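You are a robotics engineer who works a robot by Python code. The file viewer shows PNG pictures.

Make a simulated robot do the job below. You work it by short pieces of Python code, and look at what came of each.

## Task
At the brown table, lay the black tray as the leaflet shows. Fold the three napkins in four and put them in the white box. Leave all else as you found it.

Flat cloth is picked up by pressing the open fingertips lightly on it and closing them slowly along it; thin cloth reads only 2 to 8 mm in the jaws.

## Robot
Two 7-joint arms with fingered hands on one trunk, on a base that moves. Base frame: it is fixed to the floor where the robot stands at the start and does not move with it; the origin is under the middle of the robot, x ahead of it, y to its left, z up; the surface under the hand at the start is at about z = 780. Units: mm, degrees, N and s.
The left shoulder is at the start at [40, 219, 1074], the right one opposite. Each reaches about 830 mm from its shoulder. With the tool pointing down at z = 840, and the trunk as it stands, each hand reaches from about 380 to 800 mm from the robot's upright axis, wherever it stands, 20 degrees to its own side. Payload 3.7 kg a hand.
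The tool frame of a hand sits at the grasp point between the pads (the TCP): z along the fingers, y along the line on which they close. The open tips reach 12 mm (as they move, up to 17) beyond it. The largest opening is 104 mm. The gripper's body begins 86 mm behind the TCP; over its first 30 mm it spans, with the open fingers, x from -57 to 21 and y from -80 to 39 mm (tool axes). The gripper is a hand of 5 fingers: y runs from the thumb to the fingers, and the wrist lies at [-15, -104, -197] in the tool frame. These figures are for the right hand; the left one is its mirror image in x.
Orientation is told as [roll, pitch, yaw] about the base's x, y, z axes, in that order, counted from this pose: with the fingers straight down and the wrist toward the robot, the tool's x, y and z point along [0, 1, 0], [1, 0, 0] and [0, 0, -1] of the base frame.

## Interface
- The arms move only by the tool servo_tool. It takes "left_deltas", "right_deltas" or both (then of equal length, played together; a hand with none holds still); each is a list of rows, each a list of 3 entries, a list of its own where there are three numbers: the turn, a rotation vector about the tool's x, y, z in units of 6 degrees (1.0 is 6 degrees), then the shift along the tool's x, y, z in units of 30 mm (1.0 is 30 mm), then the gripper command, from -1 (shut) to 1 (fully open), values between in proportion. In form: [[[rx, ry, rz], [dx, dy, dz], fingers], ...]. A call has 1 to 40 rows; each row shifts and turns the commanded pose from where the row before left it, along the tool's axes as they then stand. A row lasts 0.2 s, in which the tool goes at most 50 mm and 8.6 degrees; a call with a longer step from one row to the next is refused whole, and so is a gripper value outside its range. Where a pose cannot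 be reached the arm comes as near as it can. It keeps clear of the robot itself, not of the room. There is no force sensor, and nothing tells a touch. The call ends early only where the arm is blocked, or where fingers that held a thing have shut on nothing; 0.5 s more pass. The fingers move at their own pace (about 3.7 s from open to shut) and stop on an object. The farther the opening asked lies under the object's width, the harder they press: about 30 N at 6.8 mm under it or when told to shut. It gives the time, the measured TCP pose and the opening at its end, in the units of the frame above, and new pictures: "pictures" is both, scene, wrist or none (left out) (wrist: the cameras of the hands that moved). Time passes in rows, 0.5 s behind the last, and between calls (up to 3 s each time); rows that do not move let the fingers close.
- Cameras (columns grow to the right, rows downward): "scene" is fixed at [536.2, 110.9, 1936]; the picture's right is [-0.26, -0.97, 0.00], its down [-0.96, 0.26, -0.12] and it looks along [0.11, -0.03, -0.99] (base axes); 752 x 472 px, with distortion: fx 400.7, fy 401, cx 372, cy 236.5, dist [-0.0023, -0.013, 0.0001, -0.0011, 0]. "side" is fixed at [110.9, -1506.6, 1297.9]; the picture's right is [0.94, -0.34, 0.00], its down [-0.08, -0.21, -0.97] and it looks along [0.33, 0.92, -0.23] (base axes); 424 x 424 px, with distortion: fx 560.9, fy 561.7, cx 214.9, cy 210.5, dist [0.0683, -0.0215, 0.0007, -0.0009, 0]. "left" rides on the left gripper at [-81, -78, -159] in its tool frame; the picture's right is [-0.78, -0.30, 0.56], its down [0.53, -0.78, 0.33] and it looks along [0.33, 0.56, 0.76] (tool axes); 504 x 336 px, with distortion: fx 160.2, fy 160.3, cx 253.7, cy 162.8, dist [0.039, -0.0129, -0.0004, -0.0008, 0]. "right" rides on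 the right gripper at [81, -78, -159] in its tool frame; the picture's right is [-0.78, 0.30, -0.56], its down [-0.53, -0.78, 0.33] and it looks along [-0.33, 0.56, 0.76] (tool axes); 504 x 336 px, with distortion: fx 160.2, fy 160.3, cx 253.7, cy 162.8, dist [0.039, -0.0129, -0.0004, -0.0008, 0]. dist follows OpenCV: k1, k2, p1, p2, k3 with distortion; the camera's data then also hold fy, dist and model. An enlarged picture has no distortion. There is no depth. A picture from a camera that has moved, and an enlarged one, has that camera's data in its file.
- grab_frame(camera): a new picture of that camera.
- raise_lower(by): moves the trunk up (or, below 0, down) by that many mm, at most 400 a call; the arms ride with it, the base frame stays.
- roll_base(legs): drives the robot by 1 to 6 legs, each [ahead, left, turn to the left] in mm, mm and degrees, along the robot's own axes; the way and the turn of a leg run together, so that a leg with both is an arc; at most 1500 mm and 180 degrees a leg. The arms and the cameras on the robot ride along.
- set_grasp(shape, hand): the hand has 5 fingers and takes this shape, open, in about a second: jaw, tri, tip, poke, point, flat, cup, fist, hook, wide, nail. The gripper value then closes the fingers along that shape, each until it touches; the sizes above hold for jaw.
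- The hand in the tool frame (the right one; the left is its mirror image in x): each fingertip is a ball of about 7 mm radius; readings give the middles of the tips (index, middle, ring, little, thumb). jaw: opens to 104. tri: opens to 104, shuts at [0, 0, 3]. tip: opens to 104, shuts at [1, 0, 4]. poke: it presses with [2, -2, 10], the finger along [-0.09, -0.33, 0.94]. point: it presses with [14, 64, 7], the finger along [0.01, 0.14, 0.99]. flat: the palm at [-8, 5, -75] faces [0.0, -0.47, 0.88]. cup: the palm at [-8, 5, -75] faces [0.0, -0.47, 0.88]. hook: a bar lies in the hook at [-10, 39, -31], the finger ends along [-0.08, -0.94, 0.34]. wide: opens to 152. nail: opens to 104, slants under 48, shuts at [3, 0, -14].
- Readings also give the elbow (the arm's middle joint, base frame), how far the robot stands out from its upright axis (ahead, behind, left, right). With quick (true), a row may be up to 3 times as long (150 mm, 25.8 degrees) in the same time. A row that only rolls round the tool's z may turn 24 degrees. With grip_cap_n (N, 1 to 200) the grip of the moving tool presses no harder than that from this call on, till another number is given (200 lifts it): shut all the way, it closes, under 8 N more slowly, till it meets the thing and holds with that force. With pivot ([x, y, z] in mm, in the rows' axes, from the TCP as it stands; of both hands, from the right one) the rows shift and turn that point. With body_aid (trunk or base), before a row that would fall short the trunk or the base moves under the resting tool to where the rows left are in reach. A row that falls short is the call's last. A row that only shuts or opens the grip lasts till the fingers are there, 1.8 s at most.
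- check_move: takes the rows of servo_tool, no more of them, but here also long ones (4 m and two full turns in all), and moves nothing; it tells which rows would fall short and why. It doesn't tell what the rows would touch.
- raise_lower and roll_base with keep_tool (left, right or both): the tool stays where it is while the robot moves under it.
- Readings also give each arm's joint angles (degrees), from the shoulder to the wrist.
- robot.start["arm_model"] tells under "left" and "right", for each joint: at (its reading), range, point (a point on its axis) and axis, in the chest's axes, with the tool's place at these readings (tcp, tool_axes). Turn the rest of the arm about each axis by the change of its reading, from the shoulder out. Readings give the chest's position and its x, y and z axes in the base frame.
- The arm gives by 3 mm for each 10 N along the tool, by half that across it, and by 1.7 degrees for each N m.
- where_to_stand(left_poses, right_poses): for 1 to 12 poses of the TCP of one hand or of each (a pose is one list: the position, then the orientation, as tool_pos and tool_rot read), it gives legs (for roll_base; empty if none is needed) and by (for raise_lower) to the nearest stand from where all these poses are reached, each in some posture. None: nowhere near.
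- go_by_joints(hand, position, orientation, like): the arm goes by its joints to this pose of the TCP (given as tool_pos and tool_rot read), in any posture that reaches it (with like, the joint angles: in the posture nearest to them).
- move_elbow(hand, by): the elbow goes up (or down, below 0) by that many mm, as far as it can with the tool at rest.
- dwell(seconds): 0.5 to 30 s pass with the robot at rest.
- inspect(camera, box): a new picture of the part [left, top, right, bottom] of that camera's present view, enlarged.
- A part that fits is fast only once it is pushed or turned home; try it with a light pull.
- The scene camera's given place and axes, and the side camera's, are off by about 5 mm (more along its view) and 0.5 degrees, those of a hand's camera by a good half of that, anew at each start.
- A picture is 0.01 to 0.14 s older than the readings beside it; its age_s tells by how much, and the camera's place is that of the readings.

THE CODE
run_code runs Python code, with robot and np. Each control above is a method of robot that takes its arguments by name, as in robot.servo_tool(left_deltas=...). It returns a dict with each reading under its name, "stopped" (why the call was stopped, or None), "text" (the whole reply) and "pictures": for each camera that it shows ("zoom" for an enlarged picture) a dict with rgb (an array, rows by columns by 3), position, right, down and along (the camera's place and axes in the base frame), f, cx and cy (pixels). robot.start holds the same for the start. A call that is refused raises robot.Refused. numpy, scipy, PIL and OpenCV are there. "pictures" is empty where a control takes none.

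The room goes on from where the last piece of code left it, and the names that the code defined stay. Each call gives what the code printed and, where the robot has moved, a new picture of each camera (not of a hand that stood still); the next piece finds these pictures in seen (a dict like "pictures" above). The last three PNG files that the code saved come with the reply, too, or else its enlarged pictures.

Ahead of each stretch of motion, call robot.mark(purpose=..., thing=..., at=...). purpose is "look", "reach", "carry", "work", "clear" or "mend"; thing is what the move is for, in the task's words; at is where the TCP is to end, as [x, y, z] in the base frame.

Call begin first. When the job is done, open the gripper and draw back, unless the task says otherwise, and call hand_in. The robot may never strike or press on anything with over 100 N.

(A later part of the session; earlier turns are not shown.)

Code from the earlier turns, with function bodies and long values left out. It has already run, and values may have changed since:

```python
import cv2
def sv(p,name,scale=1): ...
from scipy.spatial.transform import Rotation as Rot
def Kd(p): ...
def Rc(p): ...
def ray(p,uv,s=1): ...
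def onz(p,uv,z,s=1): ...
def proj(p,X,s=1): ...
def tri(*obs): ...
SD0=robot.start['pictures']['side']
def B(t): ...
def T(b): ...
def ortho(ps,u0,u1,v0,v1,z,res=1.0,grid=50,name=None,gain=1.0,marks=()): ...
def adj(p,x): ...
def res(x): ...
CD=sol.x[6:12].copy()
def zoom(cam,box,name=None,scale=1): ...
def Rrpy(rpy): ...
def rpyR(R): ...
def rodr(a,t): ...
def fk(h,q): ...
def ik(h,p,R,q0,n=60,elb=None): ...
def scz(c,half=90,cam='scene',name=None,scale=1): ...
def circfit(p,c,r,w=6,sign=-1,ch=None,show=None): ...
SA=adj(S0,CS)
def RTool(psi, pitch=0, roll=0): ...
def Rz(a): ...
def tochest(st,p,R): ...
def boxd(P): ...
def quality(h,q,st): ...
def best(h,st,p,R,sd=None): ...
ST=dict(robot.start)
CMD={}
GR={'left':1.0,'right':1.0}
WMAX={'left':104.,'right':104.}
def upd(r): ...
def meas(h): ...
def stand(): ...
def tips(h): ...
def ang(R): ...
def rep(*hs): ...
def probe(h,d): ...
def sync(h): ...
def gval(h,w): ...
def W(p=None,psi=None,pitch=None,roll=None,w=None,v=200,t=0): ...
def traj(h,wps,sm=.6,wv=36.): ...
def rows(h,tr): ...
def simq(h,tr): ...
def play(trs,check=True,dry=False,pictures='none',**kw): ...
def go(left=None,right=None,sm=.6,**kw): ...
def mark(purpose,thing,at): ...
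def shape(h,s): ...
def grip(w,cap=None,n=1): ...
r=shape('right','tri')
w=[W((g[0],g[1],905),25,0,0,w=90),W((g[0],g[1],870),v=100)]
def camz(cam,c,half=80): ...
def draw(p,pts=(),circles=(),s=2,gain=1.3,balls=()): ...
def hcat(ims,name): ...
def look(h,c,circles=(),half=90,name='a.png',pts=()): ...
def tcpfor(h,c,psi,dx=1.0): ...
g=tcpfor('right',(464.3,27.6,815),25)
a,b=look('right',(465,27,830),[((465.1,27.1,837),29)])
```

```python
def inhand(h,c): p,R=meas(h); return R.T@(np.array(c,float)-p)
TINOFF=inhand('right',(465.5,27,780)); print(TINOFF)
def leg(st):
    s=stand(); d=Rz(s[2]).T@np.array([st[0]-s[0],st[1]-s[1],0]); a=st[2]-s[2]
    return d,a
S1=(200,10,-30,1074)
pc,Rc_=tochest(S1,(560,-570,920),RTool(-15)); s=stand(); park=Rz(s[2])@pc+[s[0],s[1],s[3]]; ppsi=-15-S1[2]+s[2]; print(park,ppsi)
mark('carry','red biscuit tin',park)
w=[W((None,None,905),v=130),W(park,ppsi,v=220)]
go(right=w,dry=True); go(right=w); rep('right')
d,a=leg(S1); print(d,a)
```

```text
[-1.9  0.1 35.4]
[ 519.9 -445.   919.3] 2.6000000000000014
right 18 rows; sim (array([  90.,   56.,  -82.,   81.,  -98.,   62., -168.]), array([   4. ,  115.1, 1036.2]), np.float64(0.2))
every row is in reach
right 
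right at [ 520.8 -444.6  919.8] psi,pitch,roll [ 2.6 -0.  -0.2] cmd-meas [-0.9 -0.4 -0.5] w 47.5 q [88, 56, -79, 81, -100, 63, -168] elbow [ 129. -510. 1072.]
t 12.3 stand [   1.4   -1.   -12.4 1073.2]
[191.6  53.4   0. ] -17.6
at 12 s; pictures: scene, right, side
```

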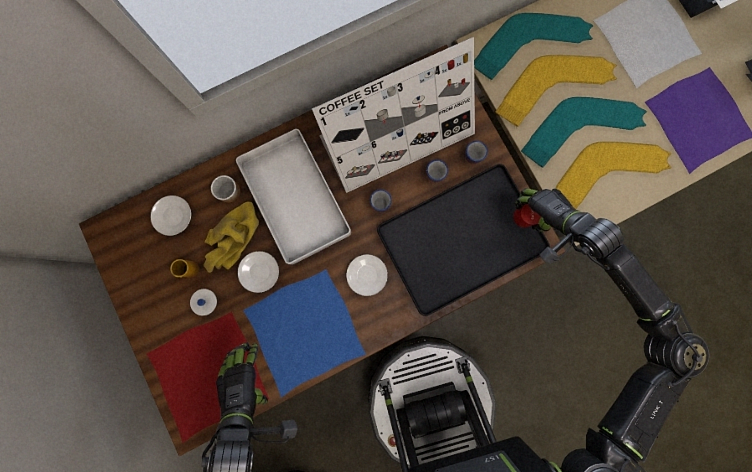

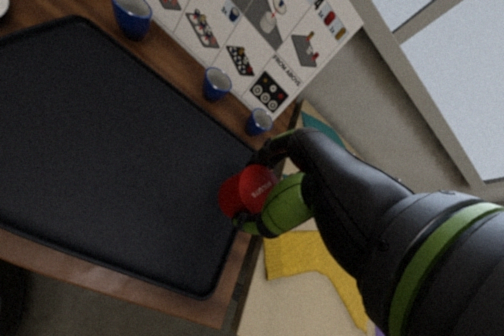

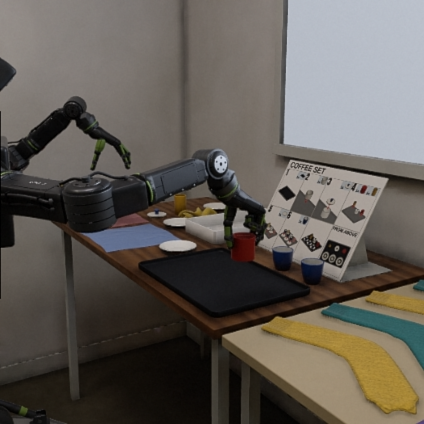

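```python
def roll(st,**kw):
    d,a=leg(st); th=np.radians(a); d=Rz(-a/2)@d/(np.sinc(th/2/np.pi))
    r=upd(robot.roll_base(legs=[[float(d[0]),float(d[1]),float(a)]],**kw))
    for h in ('left','right'): sync(h)
    return r
mark('reach','sugar bowl',(983,239,815))
r=roll(S1); rep()
gb=tcpfor('left',(983.4,238.8,817),10)
w=[W((gb[0],gb[1],900),10,0,0,w=96),W((gb[0],gb[1],865),v=100)]
go(left=w,dry=True)
go(left=w+[W(gb),W((None,None,920)),W((780,60,920),-20),W((617,-301,920),-50),W((617,-301,821))],dry=True)
```

```text
left at [ 765.2  154.  1013.1] psi,pitch,roll [-29.9   0.4  -0.2] cmd-meas [-1.1  0.6  0.4] w 103.7 q [41, 76, -5, 115, 77, -94, 26] elbow [ 556.  416. 1030.]
right at [ 562.9 -570.2  919. ] psi,pitch,roll [-15.1  -0.1  -0.2] cmd-meas [-0.3 -1.  -0.2] w 47.5 q [88, 56, -79, 82, -100, 63, -168] elbow [ 170. -514. 1072.]
t 14.5 stand [ 201.9   13.   -29.8 1073.3]
left 12 rows; sim (array([ 53.,  55., -25.,  64.,  37., -77.,  30.]), array([ 20.8, 185.1, 976.6]), np.float64(0.2))
every row is in reach
left 
left 35 rows; sim (array([ 58.,   6., -60.,  92.,  29., -87.,  44.]), array([  9.4,  96.5, 913.8]), np.float64(0.3))
every row is in reach
left
at 15 s; pictures: scene, right, left, side
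```

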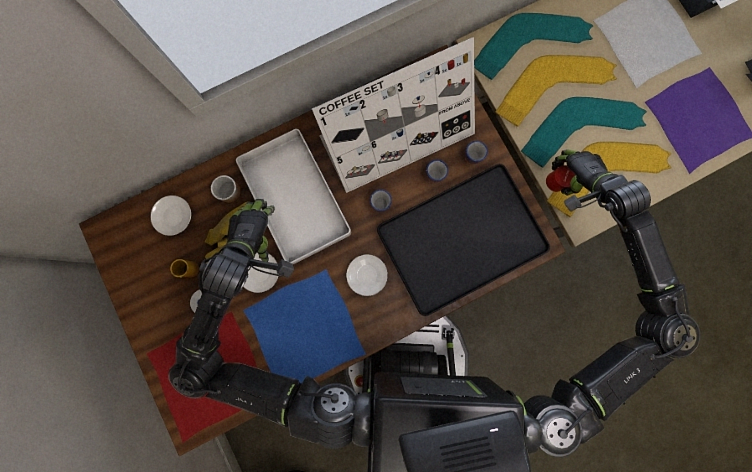

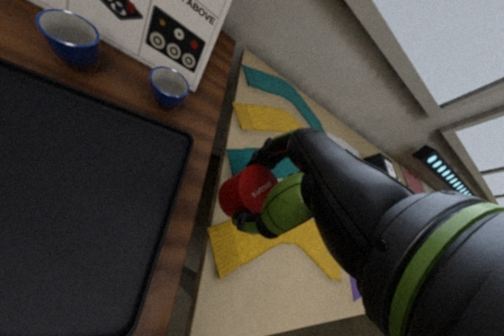

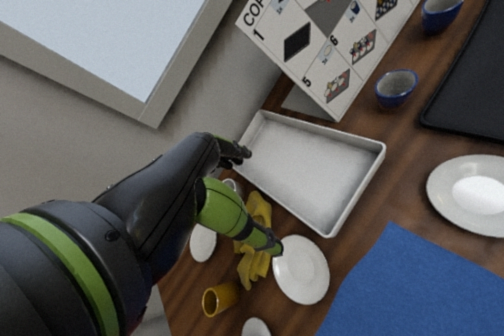

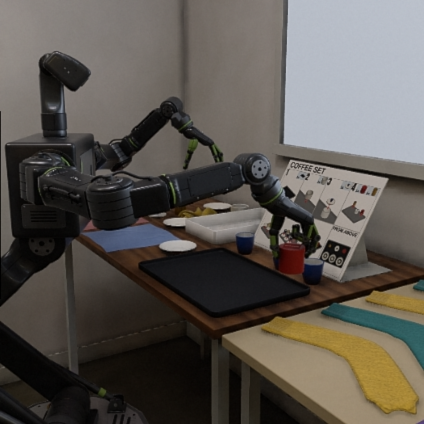

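```python
mark('reach','sugar bowl',gb)
upd(robot.move_elbow(hand='left',by=130)); rep('left')
shape('left','tri'); sync('left')
go(left=w+[W(gb),W((None,None,920)),W((780,60,920),-20),W((617,-301,920),-50),W((617,-301,821))],dry=True)
go(left=w); rep('left')
a,b=look('left',(983,239,850),[((983.4,238.8,830),35)])
print(circfit(a,(983,239,830),35,5))
```

```text
left at [ 765.4  153.8 1012.9] psi,pitch,roll [-29.9   0.4  -0.2] cmd-meas [-1.3  0.8  0.6] w 103.7 q [56, 86, -27, 115, 83, -84, 27] elbow [ 535.  437. 1074.]
t 17.4 stand [ 201.9   13.1  -29.8 1077.2]
left 35 rows; sim (array([ 62.,   9., -66.,  92.,  33., -84.,  49.]), array([ 14.9, 104.7, 938.6]), np.float64(0.3))
every row is in reach
left 
left at [983.6 237.  864.9] psi,pitch,roll [10.  -0.1  0.2] cmd-meas [-0.   0.8  0.1] w 93.4 q [57, 60, -36, 66, 44, -74, 36] elbow [610. 339. 999.]
t 21.7 stand [ 201.9   13.1  -29.8 1077.3]
(array([983. , 240.4, 830. ]), np.float64(72.0), 0.14)
at 22 s; pictures: scene, left, side, a.png
```

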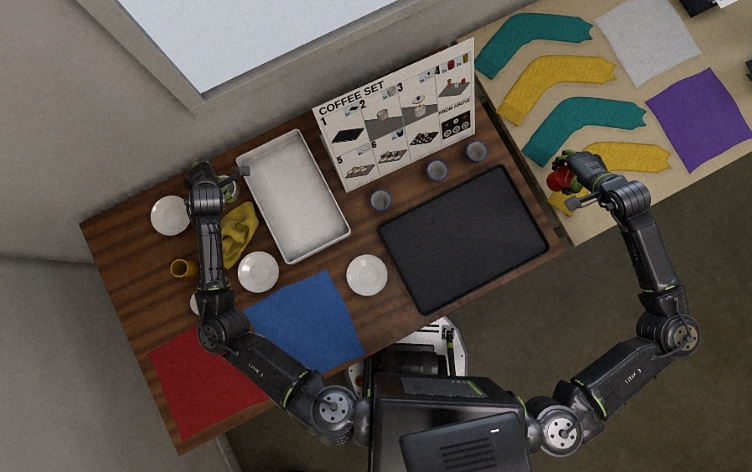

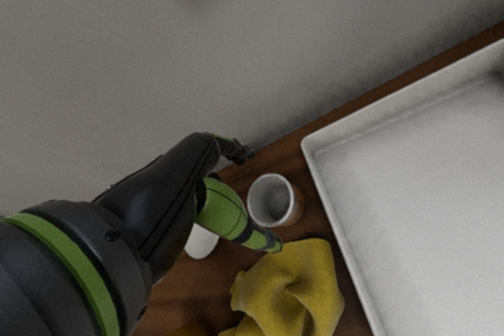

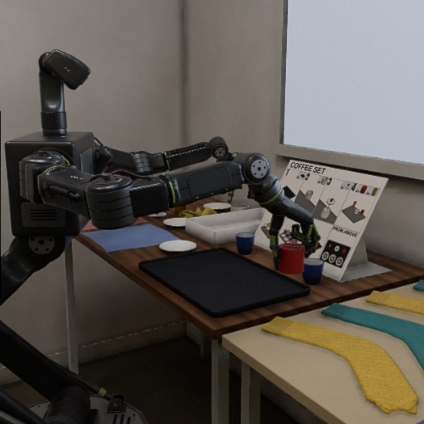

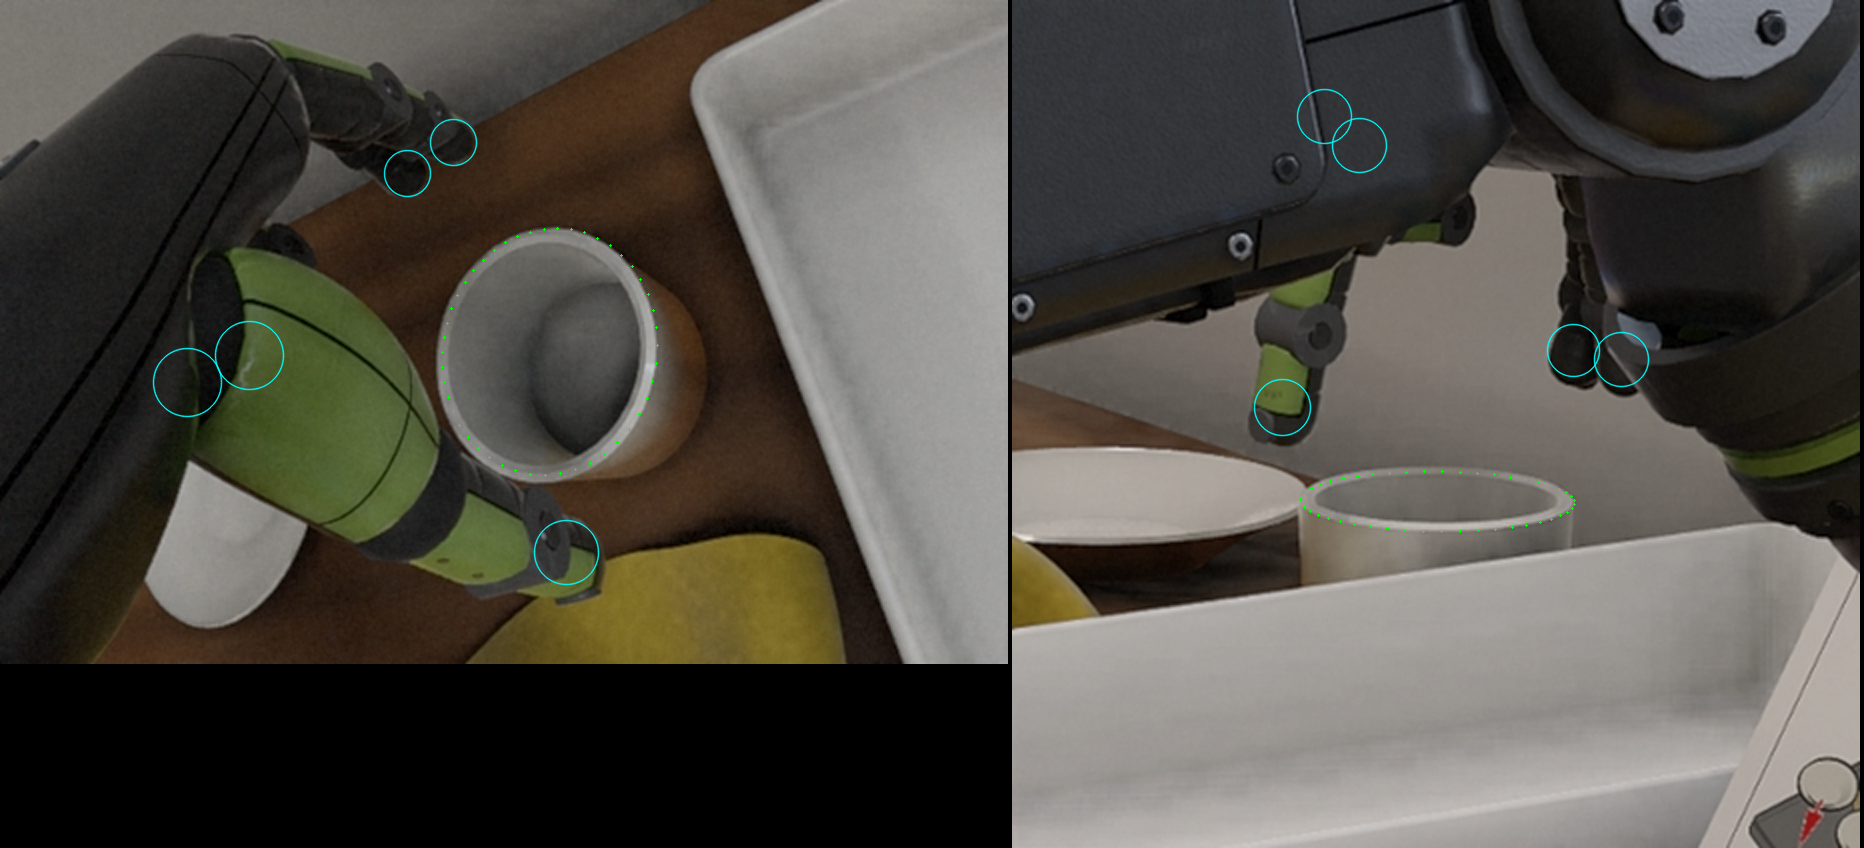

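```python
gb=tcpfor('left',(983.3,239.6,817),10)
mark('reach','sugar bowl',gb)
go(left=[W(gb,w=86,v=70)],sm=.4)
grip({'left':0},cap=14); rep('left'); print(ST['left_fingertips'])
assert ST['left_grip_width']>50
BOFF=inhand('left',(983.3,239.6,780)); print(BOFF)
def tcpplace(c,psi,off): return np.array(c,float)-RTool(psi)@off
pb=tcpplace((617,-301,784),-55,BOFF)
mark('carry','sugar bowl',pb)
w=[W((None,None,915),v=130),W((760,70,925),-15,v=230),W((pb[0],pb[1],900),-55,v=230),W(pb+[0,0,15],v=110)]
go(left=w,dry=True); go(left=w); rep('left')
a,b=look('left',(617,-301,830),[((617,-301,849),35),((617,-301,784),33)])
```

```text
left at [983.1 238.3 817.3] psi,pitch,roll [10.1 -0.2  0.2] cmd-meas [ 0.4  0.3 -0.3] w 60.5 q [51, 59, -36, 65, 43, -68, 38] elbow [605. 341. 983.]
t 25.1 stand [ 201.9   13.1  -29.8 1077.3]
[[-8.9, 36.1, 3.9], [7.8, 37.2, 4.0], [24.1, -6.5, -60.3], [36.0, -7.7, -66.1], [-0.3, -38.9, 2.8]]
[ 1.1  0.6 37.3]
left 25 rows; sim (array([ 63.,   9., -64.,  92.,  36., -83.,  44.]), array([ 13.7, 106. , 942.1]), np.float64(0.2))
every row is in reach
left 
left at [ 615.7 -300.8  836.4] psi,pitch,roll [-55.1  -0.    0. ] cmd-meas [ 0.1 -0.3 -0.1] w 58.3 q [63, 10, -65, 94, 37, -84, 45] elbow [613.  71. 945.]
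t 31.2 stand [ 201.9   13.1  -29.8 1077.9]
at 31 s; pictures: scene, left, side, a.png
```

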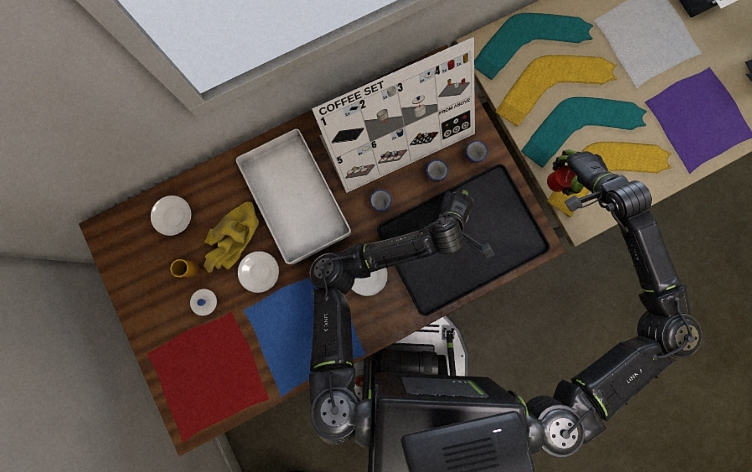

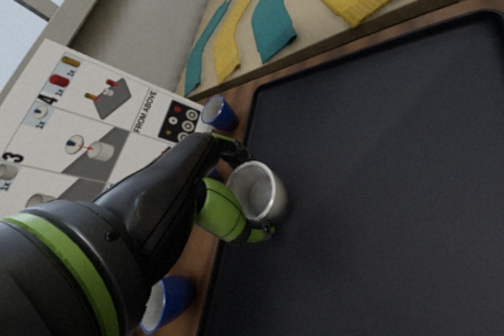

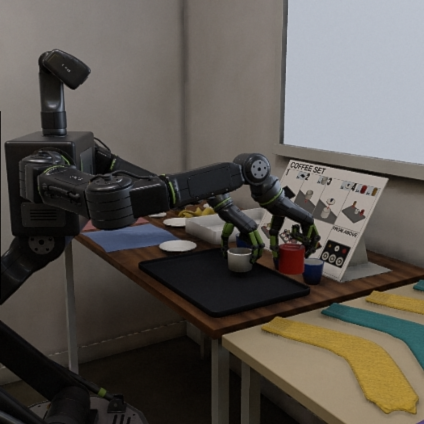

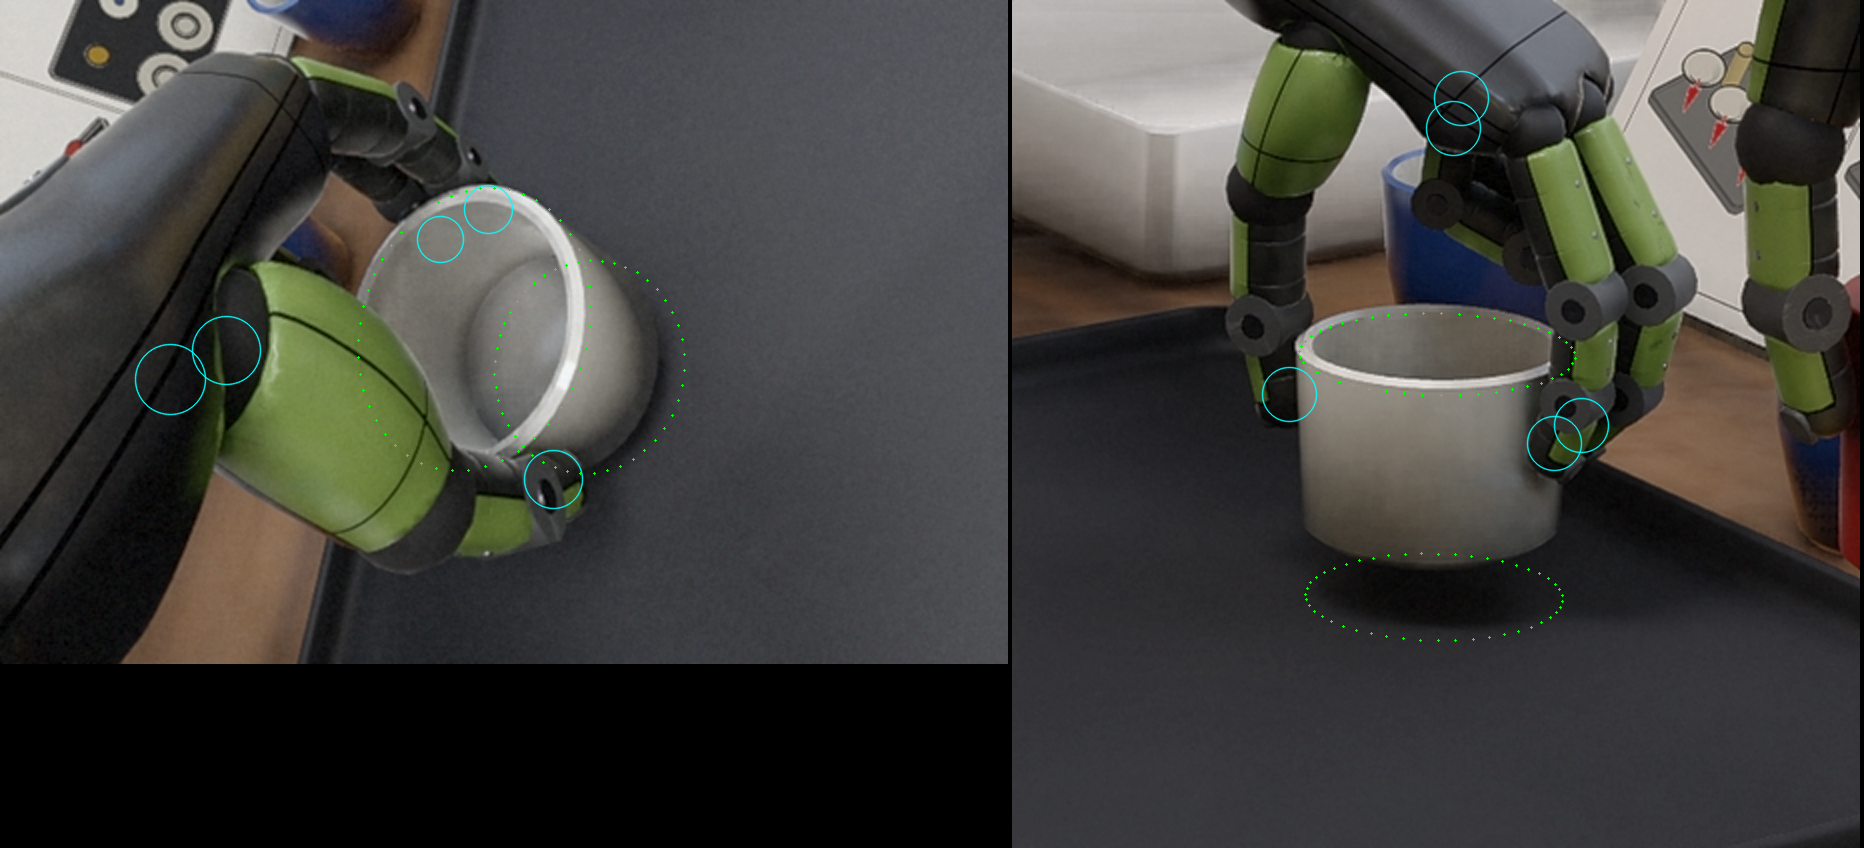

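```python
go(left=[W(pb+[0.5,0,-2],v=35)],sm=.4); rep('left')
a,b=look('left',(617,-301,815),[((617,-301,834),35),((617,-301,784),33)],half=60)
```

```text
left at [ 615.9 -301.1  820.8] psi,pitch,roll [-55.1   0.1   0. ] cmd-meas [ 0.4 -0.1 -1.5] w 58.3 q [62, 10, -66, 93, 35, -82, 45] elbow [611.  75. 937.]
t 32.4 stand [ 201.9   13.1  -29.8 1077.9]
at 32 s; pictures: scene, left, side, a.png
```

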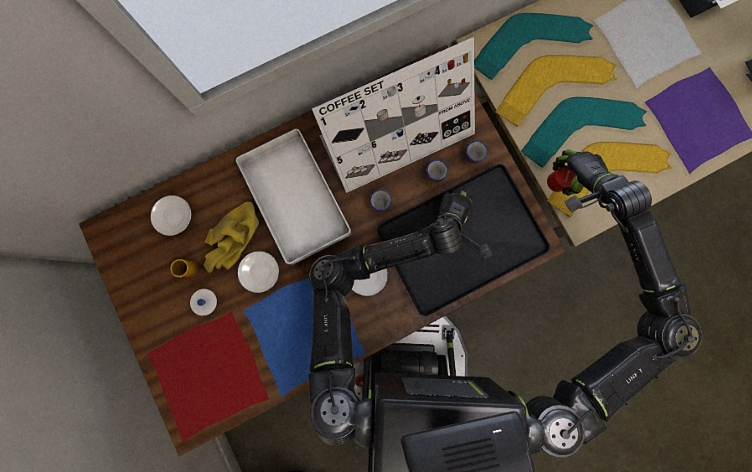

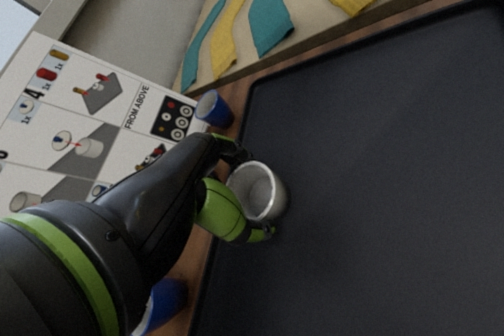

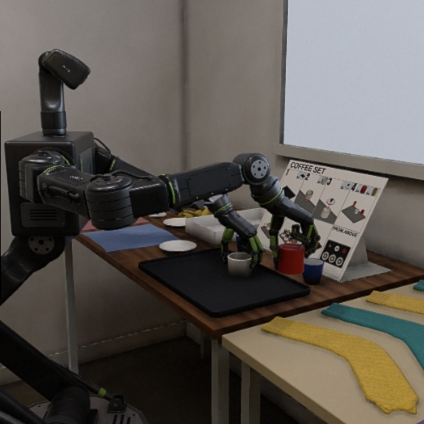

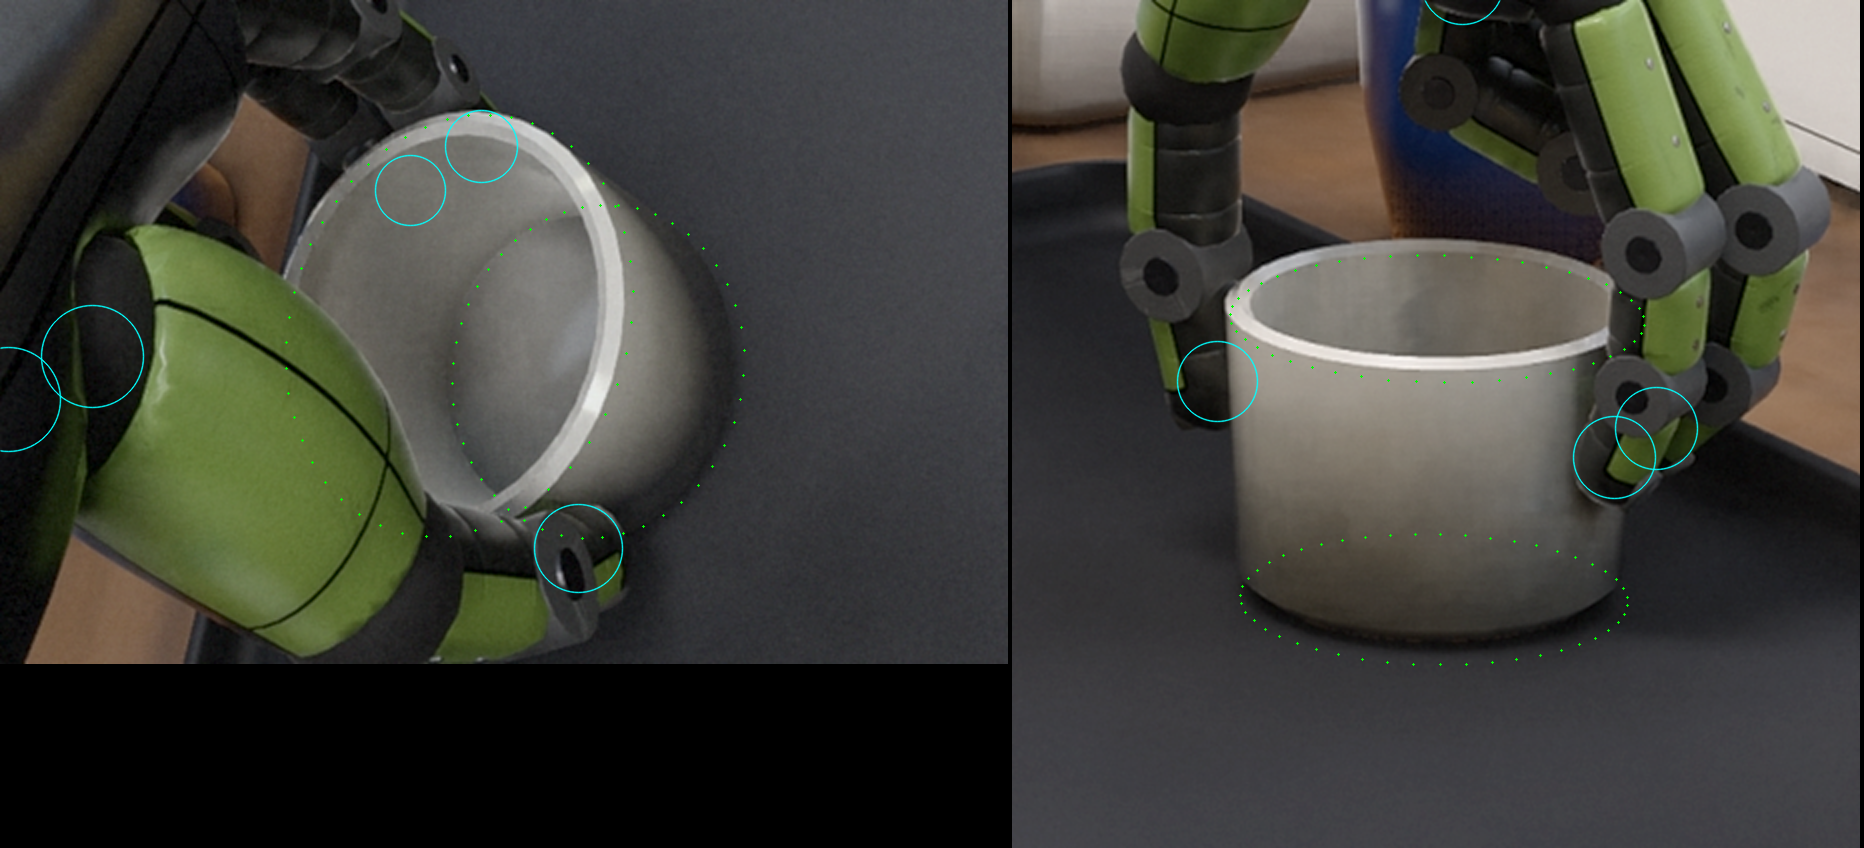

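```python
mark('clear','sugar bowl',(616,-301,900))
grip({'left':86})
gl=tcpfor('left',(725.2,435,807),20)
go(left=[W((None,None,870),v=130)],sm=.3,dry=True)
mark('reach','lid of the sugar bowl',gl)
w=[W((None,None,905),v=130),W((690,80,925),-15,w=70,v=230),W((gl[0],gl[1],890),20,w=44,v=230),W((gl[0],gl[1],835),v=110)]
go(left=w,dry=True); go(left=w); rep('left')
a,b=look('left',(725,435,815),[((725.2,435,790),37.5),((725.2,435,809),9.7)],half=70)
print(circfit(a,(725,435,790),37.5,5),circfit(a,(725,435,809),9.7,4,ch=[-1,0,1]))
```

```text
left 4 rows; sim (array([ 67.,   9., -63.,  93.,  39., -86.,  44.]), array([ 28.6, 106.4, 940.5]), np.float64(0.1))
every row is in reach
left 
left 26 rows; sim (array([ 42., 124., -78., 114.,  58., -32.,  74.]), array([  5.6, 106.2, 939.5]), np.float64(0.3))
every row is in reach
left 
left at [725.4 434.4 834.9] psi,pitch,roll [20.   0.1 -0.1] cmd-meas [ 0.2 -0.4  0.1] w 44.3 q [54, 124, -83, 115, 59, -38, 67] elbow [ 373.  483. 1174.]
t 40.0 stand [ 201.9   13.1  -29.8 1077.5]
(array([726., 435., 790.]), np.float64(76.7), 0.35) (array([725.6, 434.6, 809. ]), np.float64(19.7), 0.14)
at 40 s; pictures: scene, left, side, a.png
```

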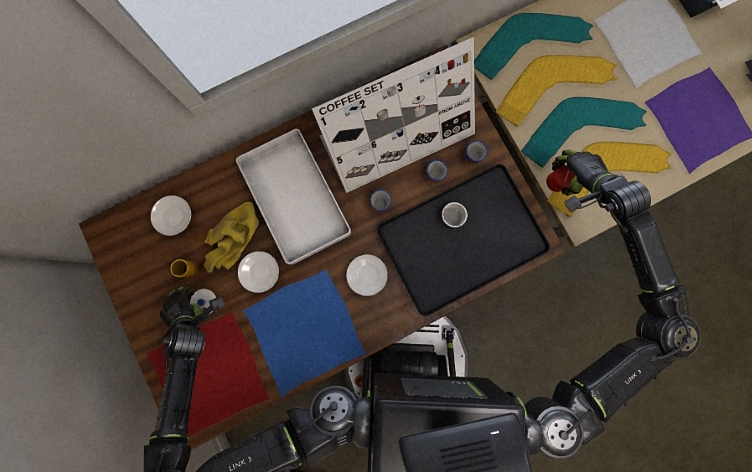

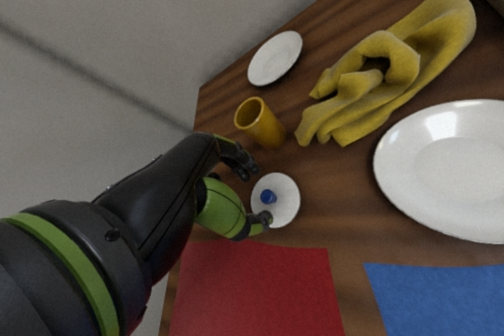

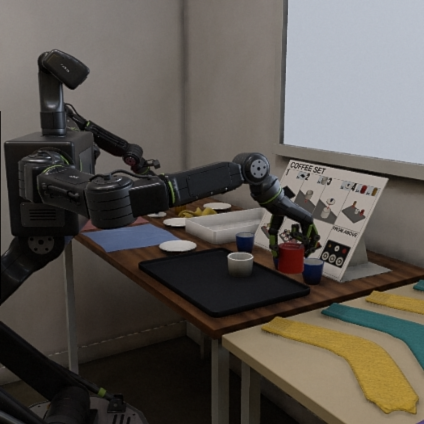

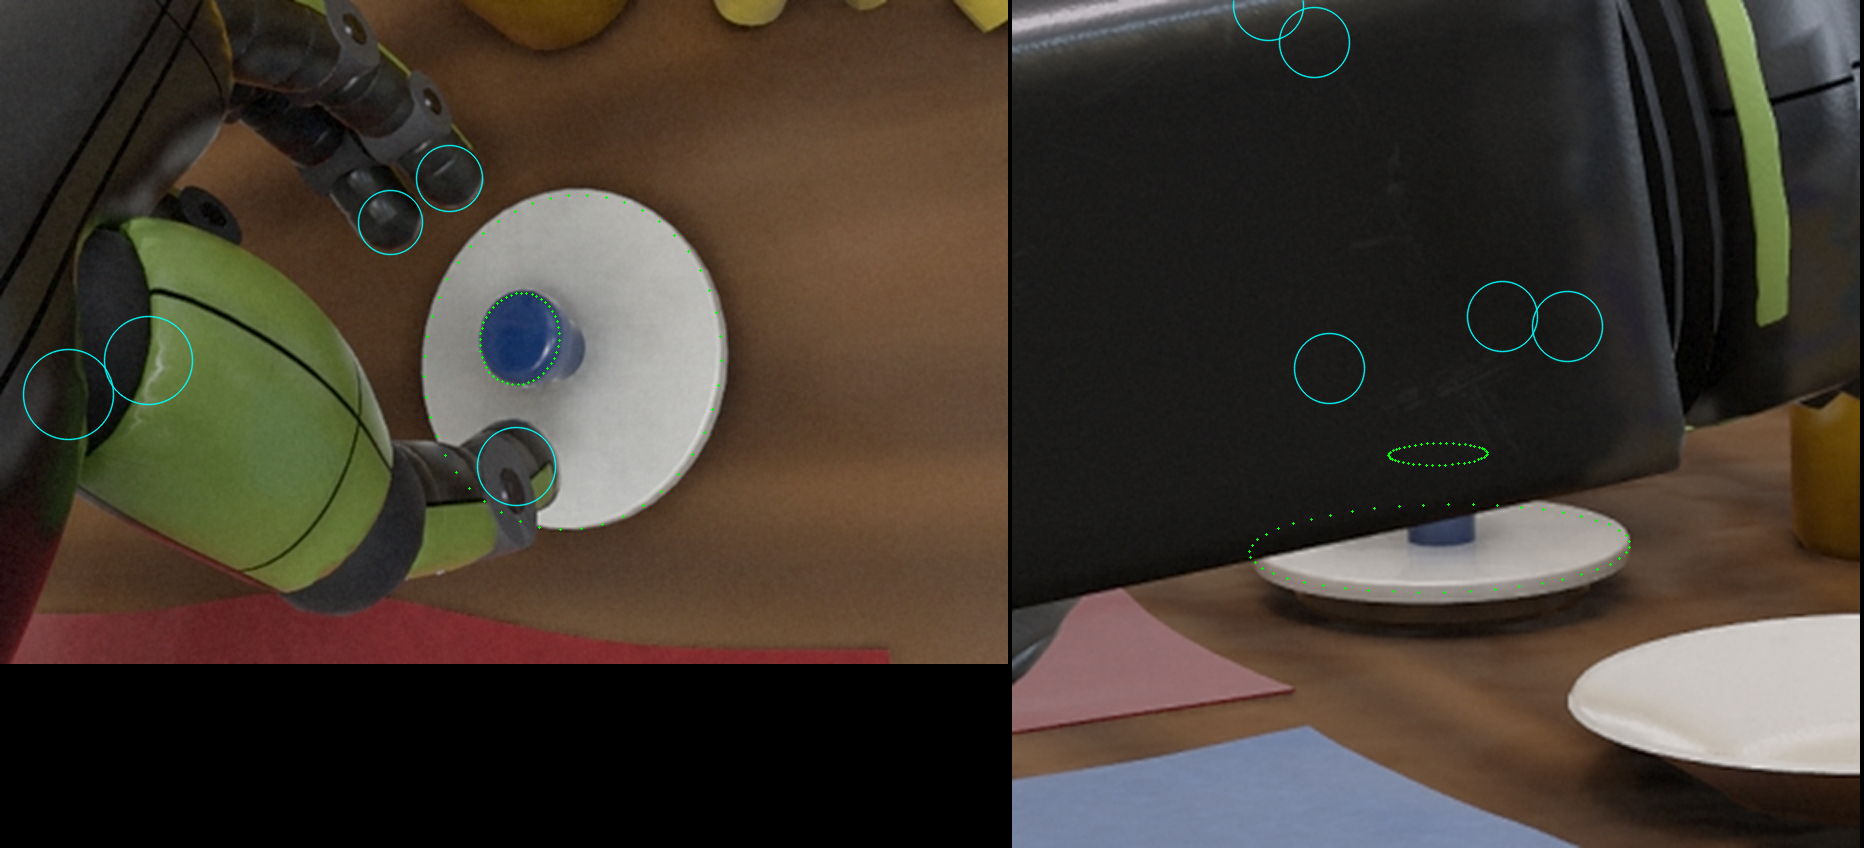

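```python
bc=circfit(scz((617,-301,836)),(617,-301,836),35,5); print(bc)
gl=tcpfor('left',(725.5,434.8,806),20,0.3)
mark('reach','lid of the sugar bowl',gl)
go(left=[W(gl,w=34,v=50)],sm=.4)
grip({'left':0},cap=12); rep('left'); print(ST['left_fingertips'])
assert ST['left_grip_width']>5
LOFF=inhand('left',(725.5,434.8,780)); print(LOFF)
pl=tcpplace((bc[0][0],bc[0][1],829),-55,LOFF)
mark('carry','lid of the sugar bowl',pl)
w=[W((None,None,890),v=120),W((690,80,915),-15,v=230),W((pl[0],pl[1],910),-55,v=230),W(pl+[0,0,17],v=90)]
go(left=w,dry=True); go(left=w); rep('left')
a,b=look('left',(617,-301,850),[(bc[0],35),((bc[0][0],bc[0][1],857),37.5)],half=60)
```

```text
(array([ 616.8, -300.6,  836. ]), np.float64(70.2), 0.06)
left at [725.9 434.5 806.6] psi,pitch,roll [20.  -0.  -0.1] cmd-meas [-0.3  0.  -0.6] w 10.8 q [55, 121, -88, 114, 52, -36, 73] elbow [ 384.  486. 1162.]
t 43.6 stand [ 201.9   13.1  -29.8 1077.5]
[[-8.9, 9.4, 4.4], [9.0, 9.0, 2.9], [25.5, -7.0, -60.2], [36.1, -6.9, -65.8], [0.3, -15.5, 2.8]]
[ 0.5 -0.3 26.6]
left 25 rows; sim (array([ 68.,   9., -64.,  93.,  41., -86.,  45.]), array([  5.4, 110.7, 970.2]), np.float64(0.2))
every row is in reach
left 
left at [ 615.3 -300.8  872.3] psi,pitch,roll [-55.2  -0.1  -0.1] cmd-meas [ 1.2 -0.3  0.3] w 10.0 q [69, 10, -65, 94, 42, -86, 46] elbow [624.  67. 973.]
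t 49.7 stand [ 201.9   13.   -29.8 1077.6]
at 50 s; pictures: scene, left, side, a.png
```

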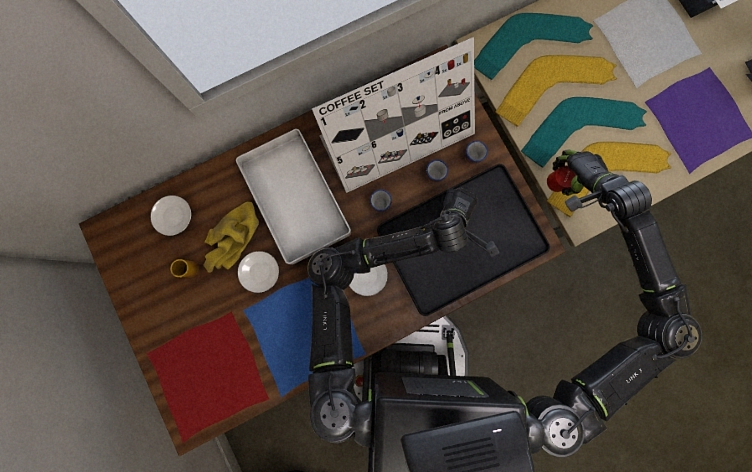

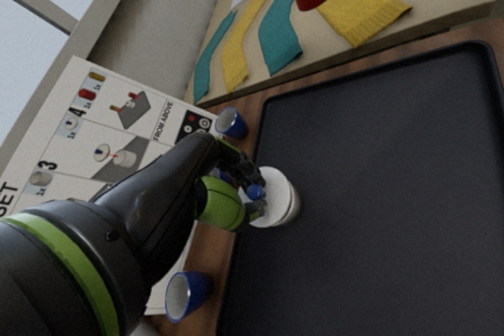

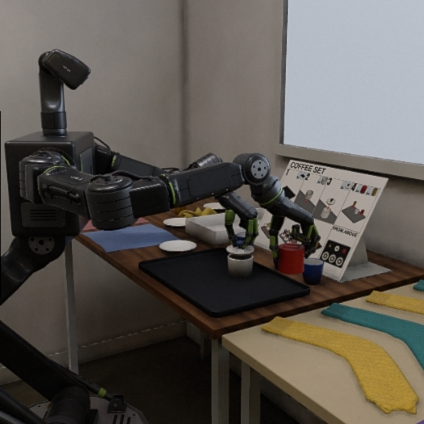

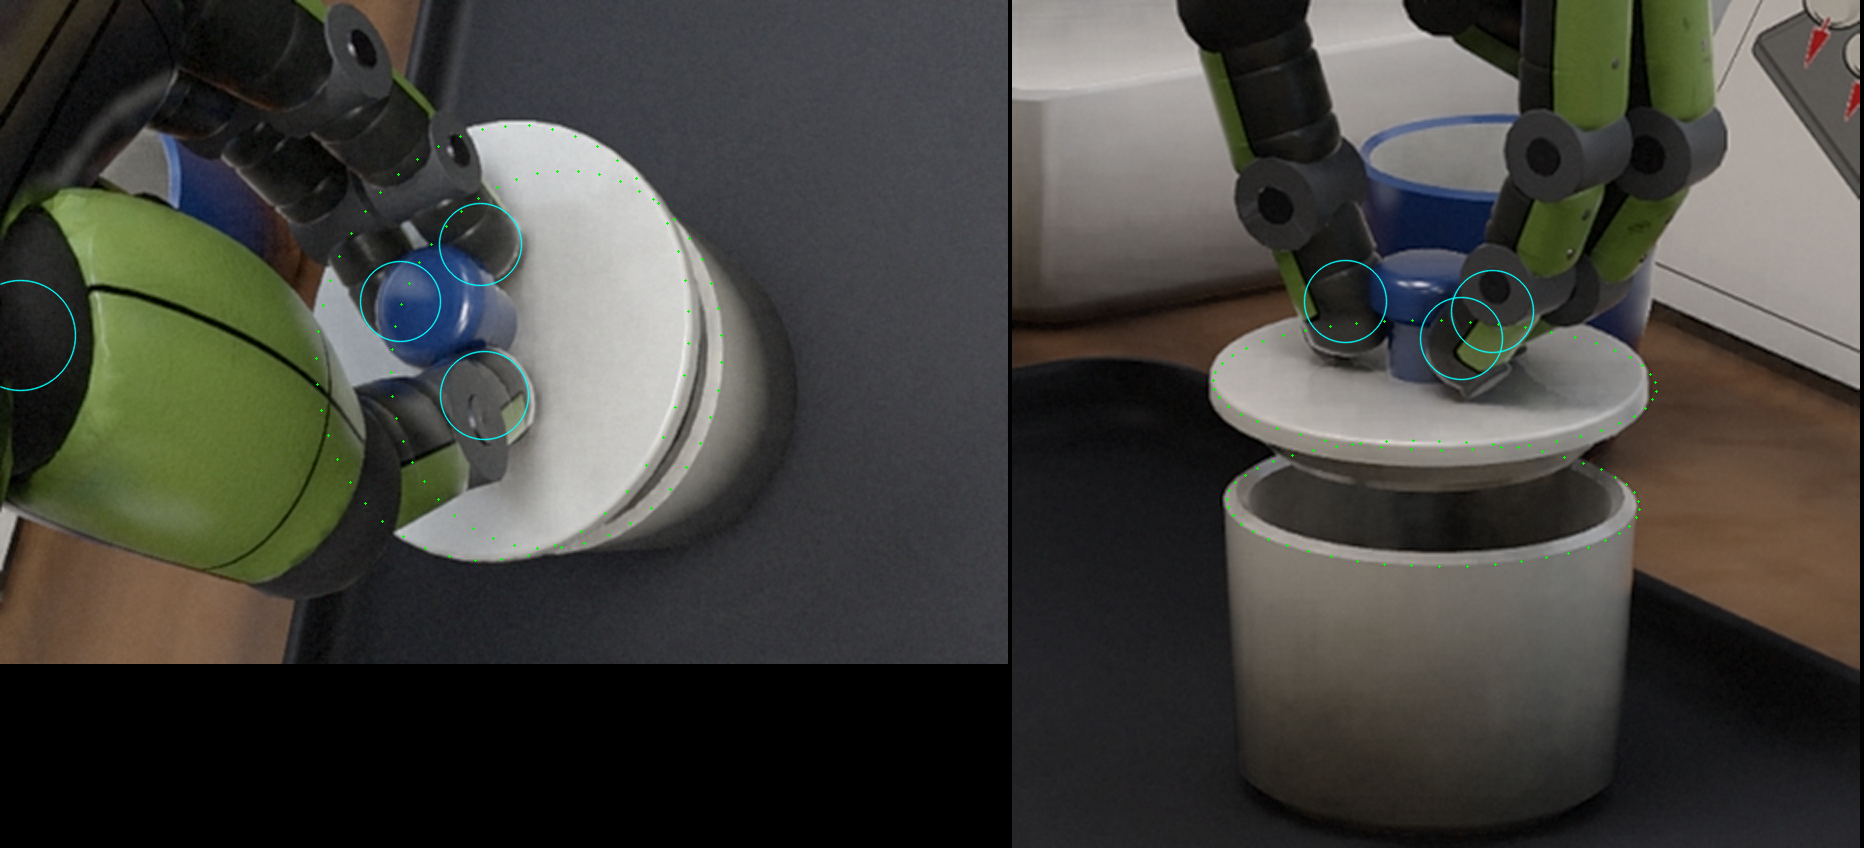

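```python
go(left=[W(pl+[0.2,0,-1],v=35)],sm=.4); rep('left')
a,b=look('left',(617,-301,840),[(bc[0],35),((bc[0][0],bc[0][1],840),37.5)],half=60)
```

```text
left at [ 616.  -301.   854.7] psi,pitch,roll [-55.2  -0.1  -0.1] cmd-meas [ 0.7 -0.1 -0.1] w 10.0 q [67, 11, -66, 94, 40, -84, 46] elbow [621.  70. 963.]
t 51.2 stand [ 201.9   13.1  -29.8 1077.6]
at 51 s; pictures: scene, left, side, a.png
```

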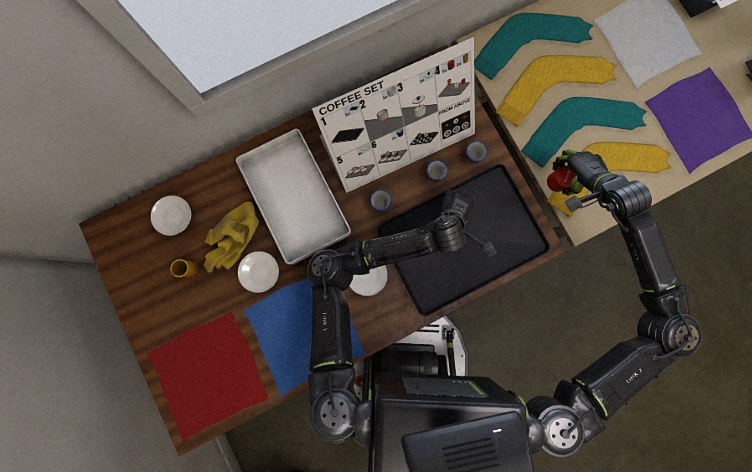

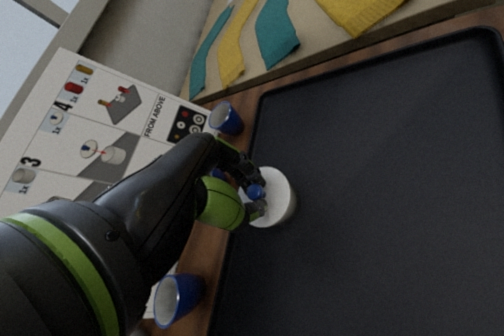

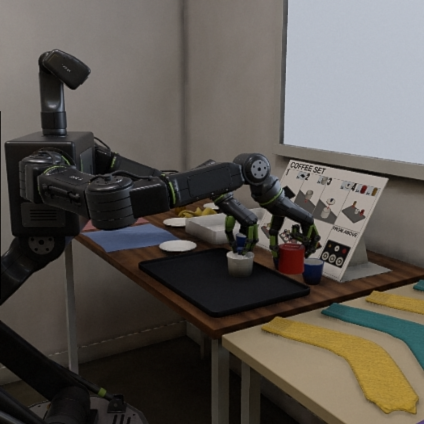

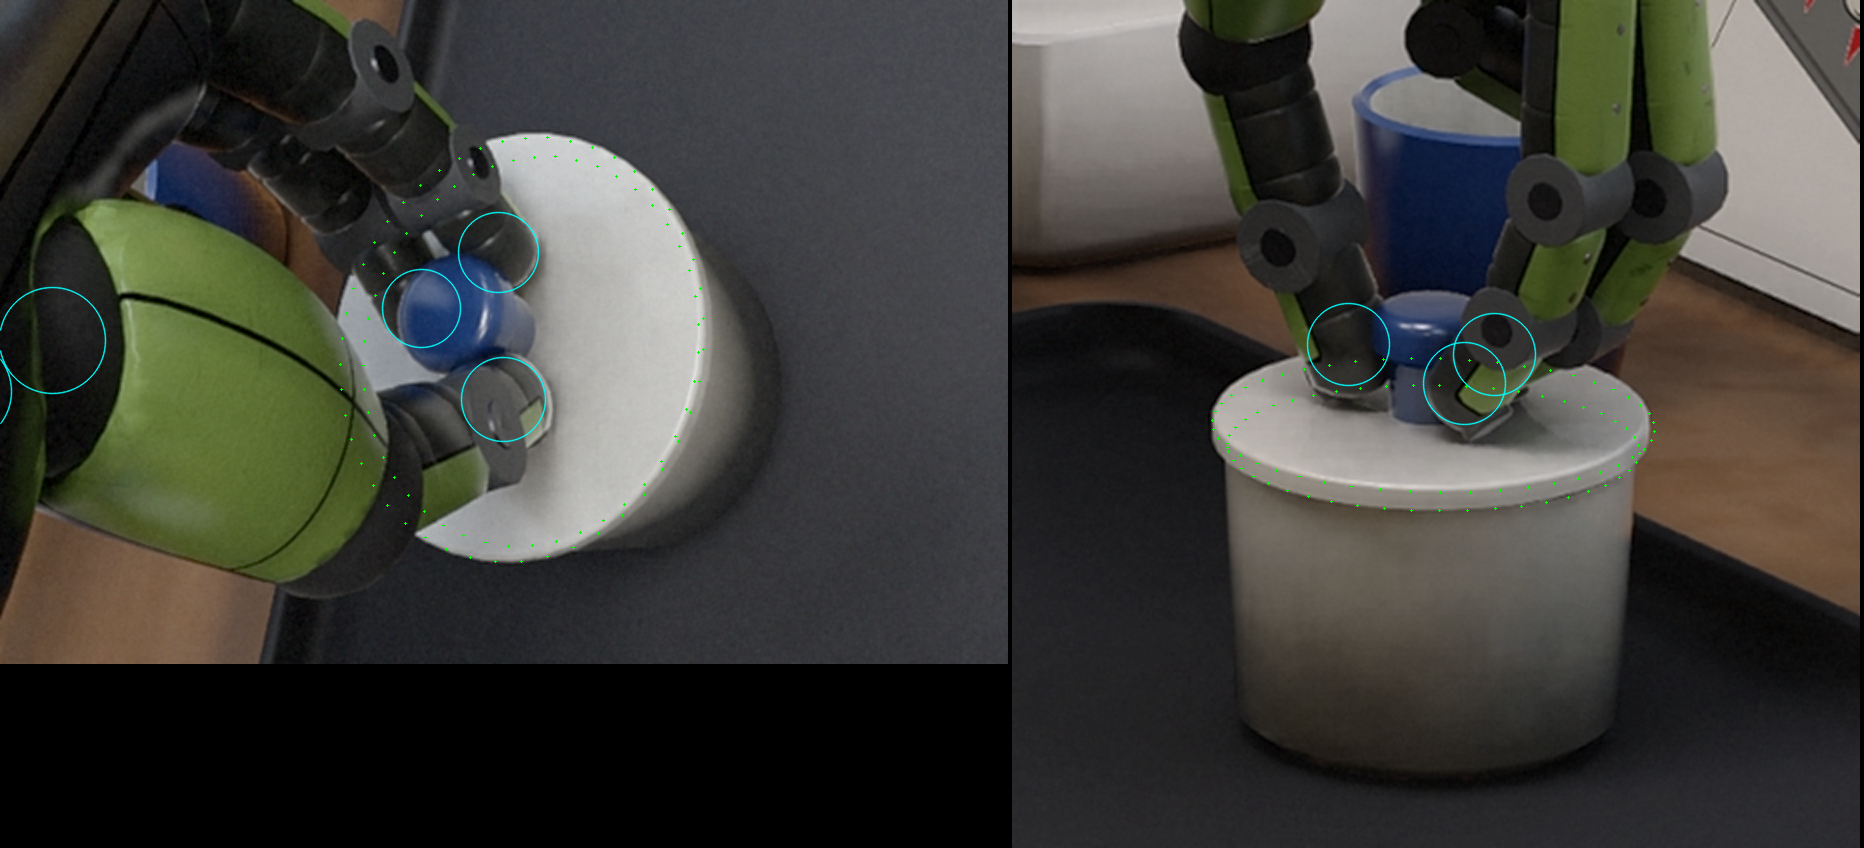

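```python
mark('clear','lid of the sugar bowl',(616,-301,915))
grip({'left':38})
gh=tcpfor('left',(826.9,429.8,839),15,0.5)
pt_=tcpplace((617,-431,786),-15,TINOFF)
wl=[W((None,None,920),v=120),W((730,90,940),-15,w=70,v=230),W((gh[0],gh[1],925),15,w=78,v=230),W((gh[0],gh[1],885),v=100)]
wr=[W(t=1.6),W((pt_[0],pt_[1],890),-15,v=150),W(pt_+[0,0,10],v=80)]
mark('carry','red biscuit tin',pt_)
go(left=wl,right=wr,dry=True); go(left=wl,right=wr); rep()
a,b=look('left',(827,430,860),[((826.9,429.8,856),24)],half=70)
print(circfit(a,(827,430,856),24,5,ch=[1,1,-2]))
a,b=look('right',(617,-431,825),[((617,-431,853),29),((617,-431,796),28)],half=60,name='b.png')
```

```text
left 25 rows; sim (array([ 43., 111., -60.,  94.,  79., -44.,  44.]), array([ 12.7, 111.1, 966.4]), np.float64(0.2))
right 25 rows; sim (array([  80.,   44.,  -85.,   94., -121.,   59., -139.]), array([   3.2,  172.5, 1038.9]), np.float64(0.2))
every row is in reach
left 
left at [827.3 428.5 885.3] psi,pitch,roll [14.7  0.1 -0.1] cmd-meas [-0.3  0.8 -0.3] w 78.6 q [48, 111, -63, 95, 78, -46, 44] elbow [ 441.  477. 1150.]
right at [ 617.4 -428.9  831.6] psi,pitch,roll [-15.    0.2  -0.2] cmd-meas [ 0.  -0.2 -0.2] w 48.1 q [80, 45, -84, 95, -121, 59, -138] elbow [ 229. -498. 1037.]
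t 58.8 stand [ 201.9   13.1  -29.8 1077.3]
(array([827.1, 430. , 856. ]), np.float64(49.3), 0.21)
at 59 s; pictures: scene, right, left, side, a.png, b.png
```

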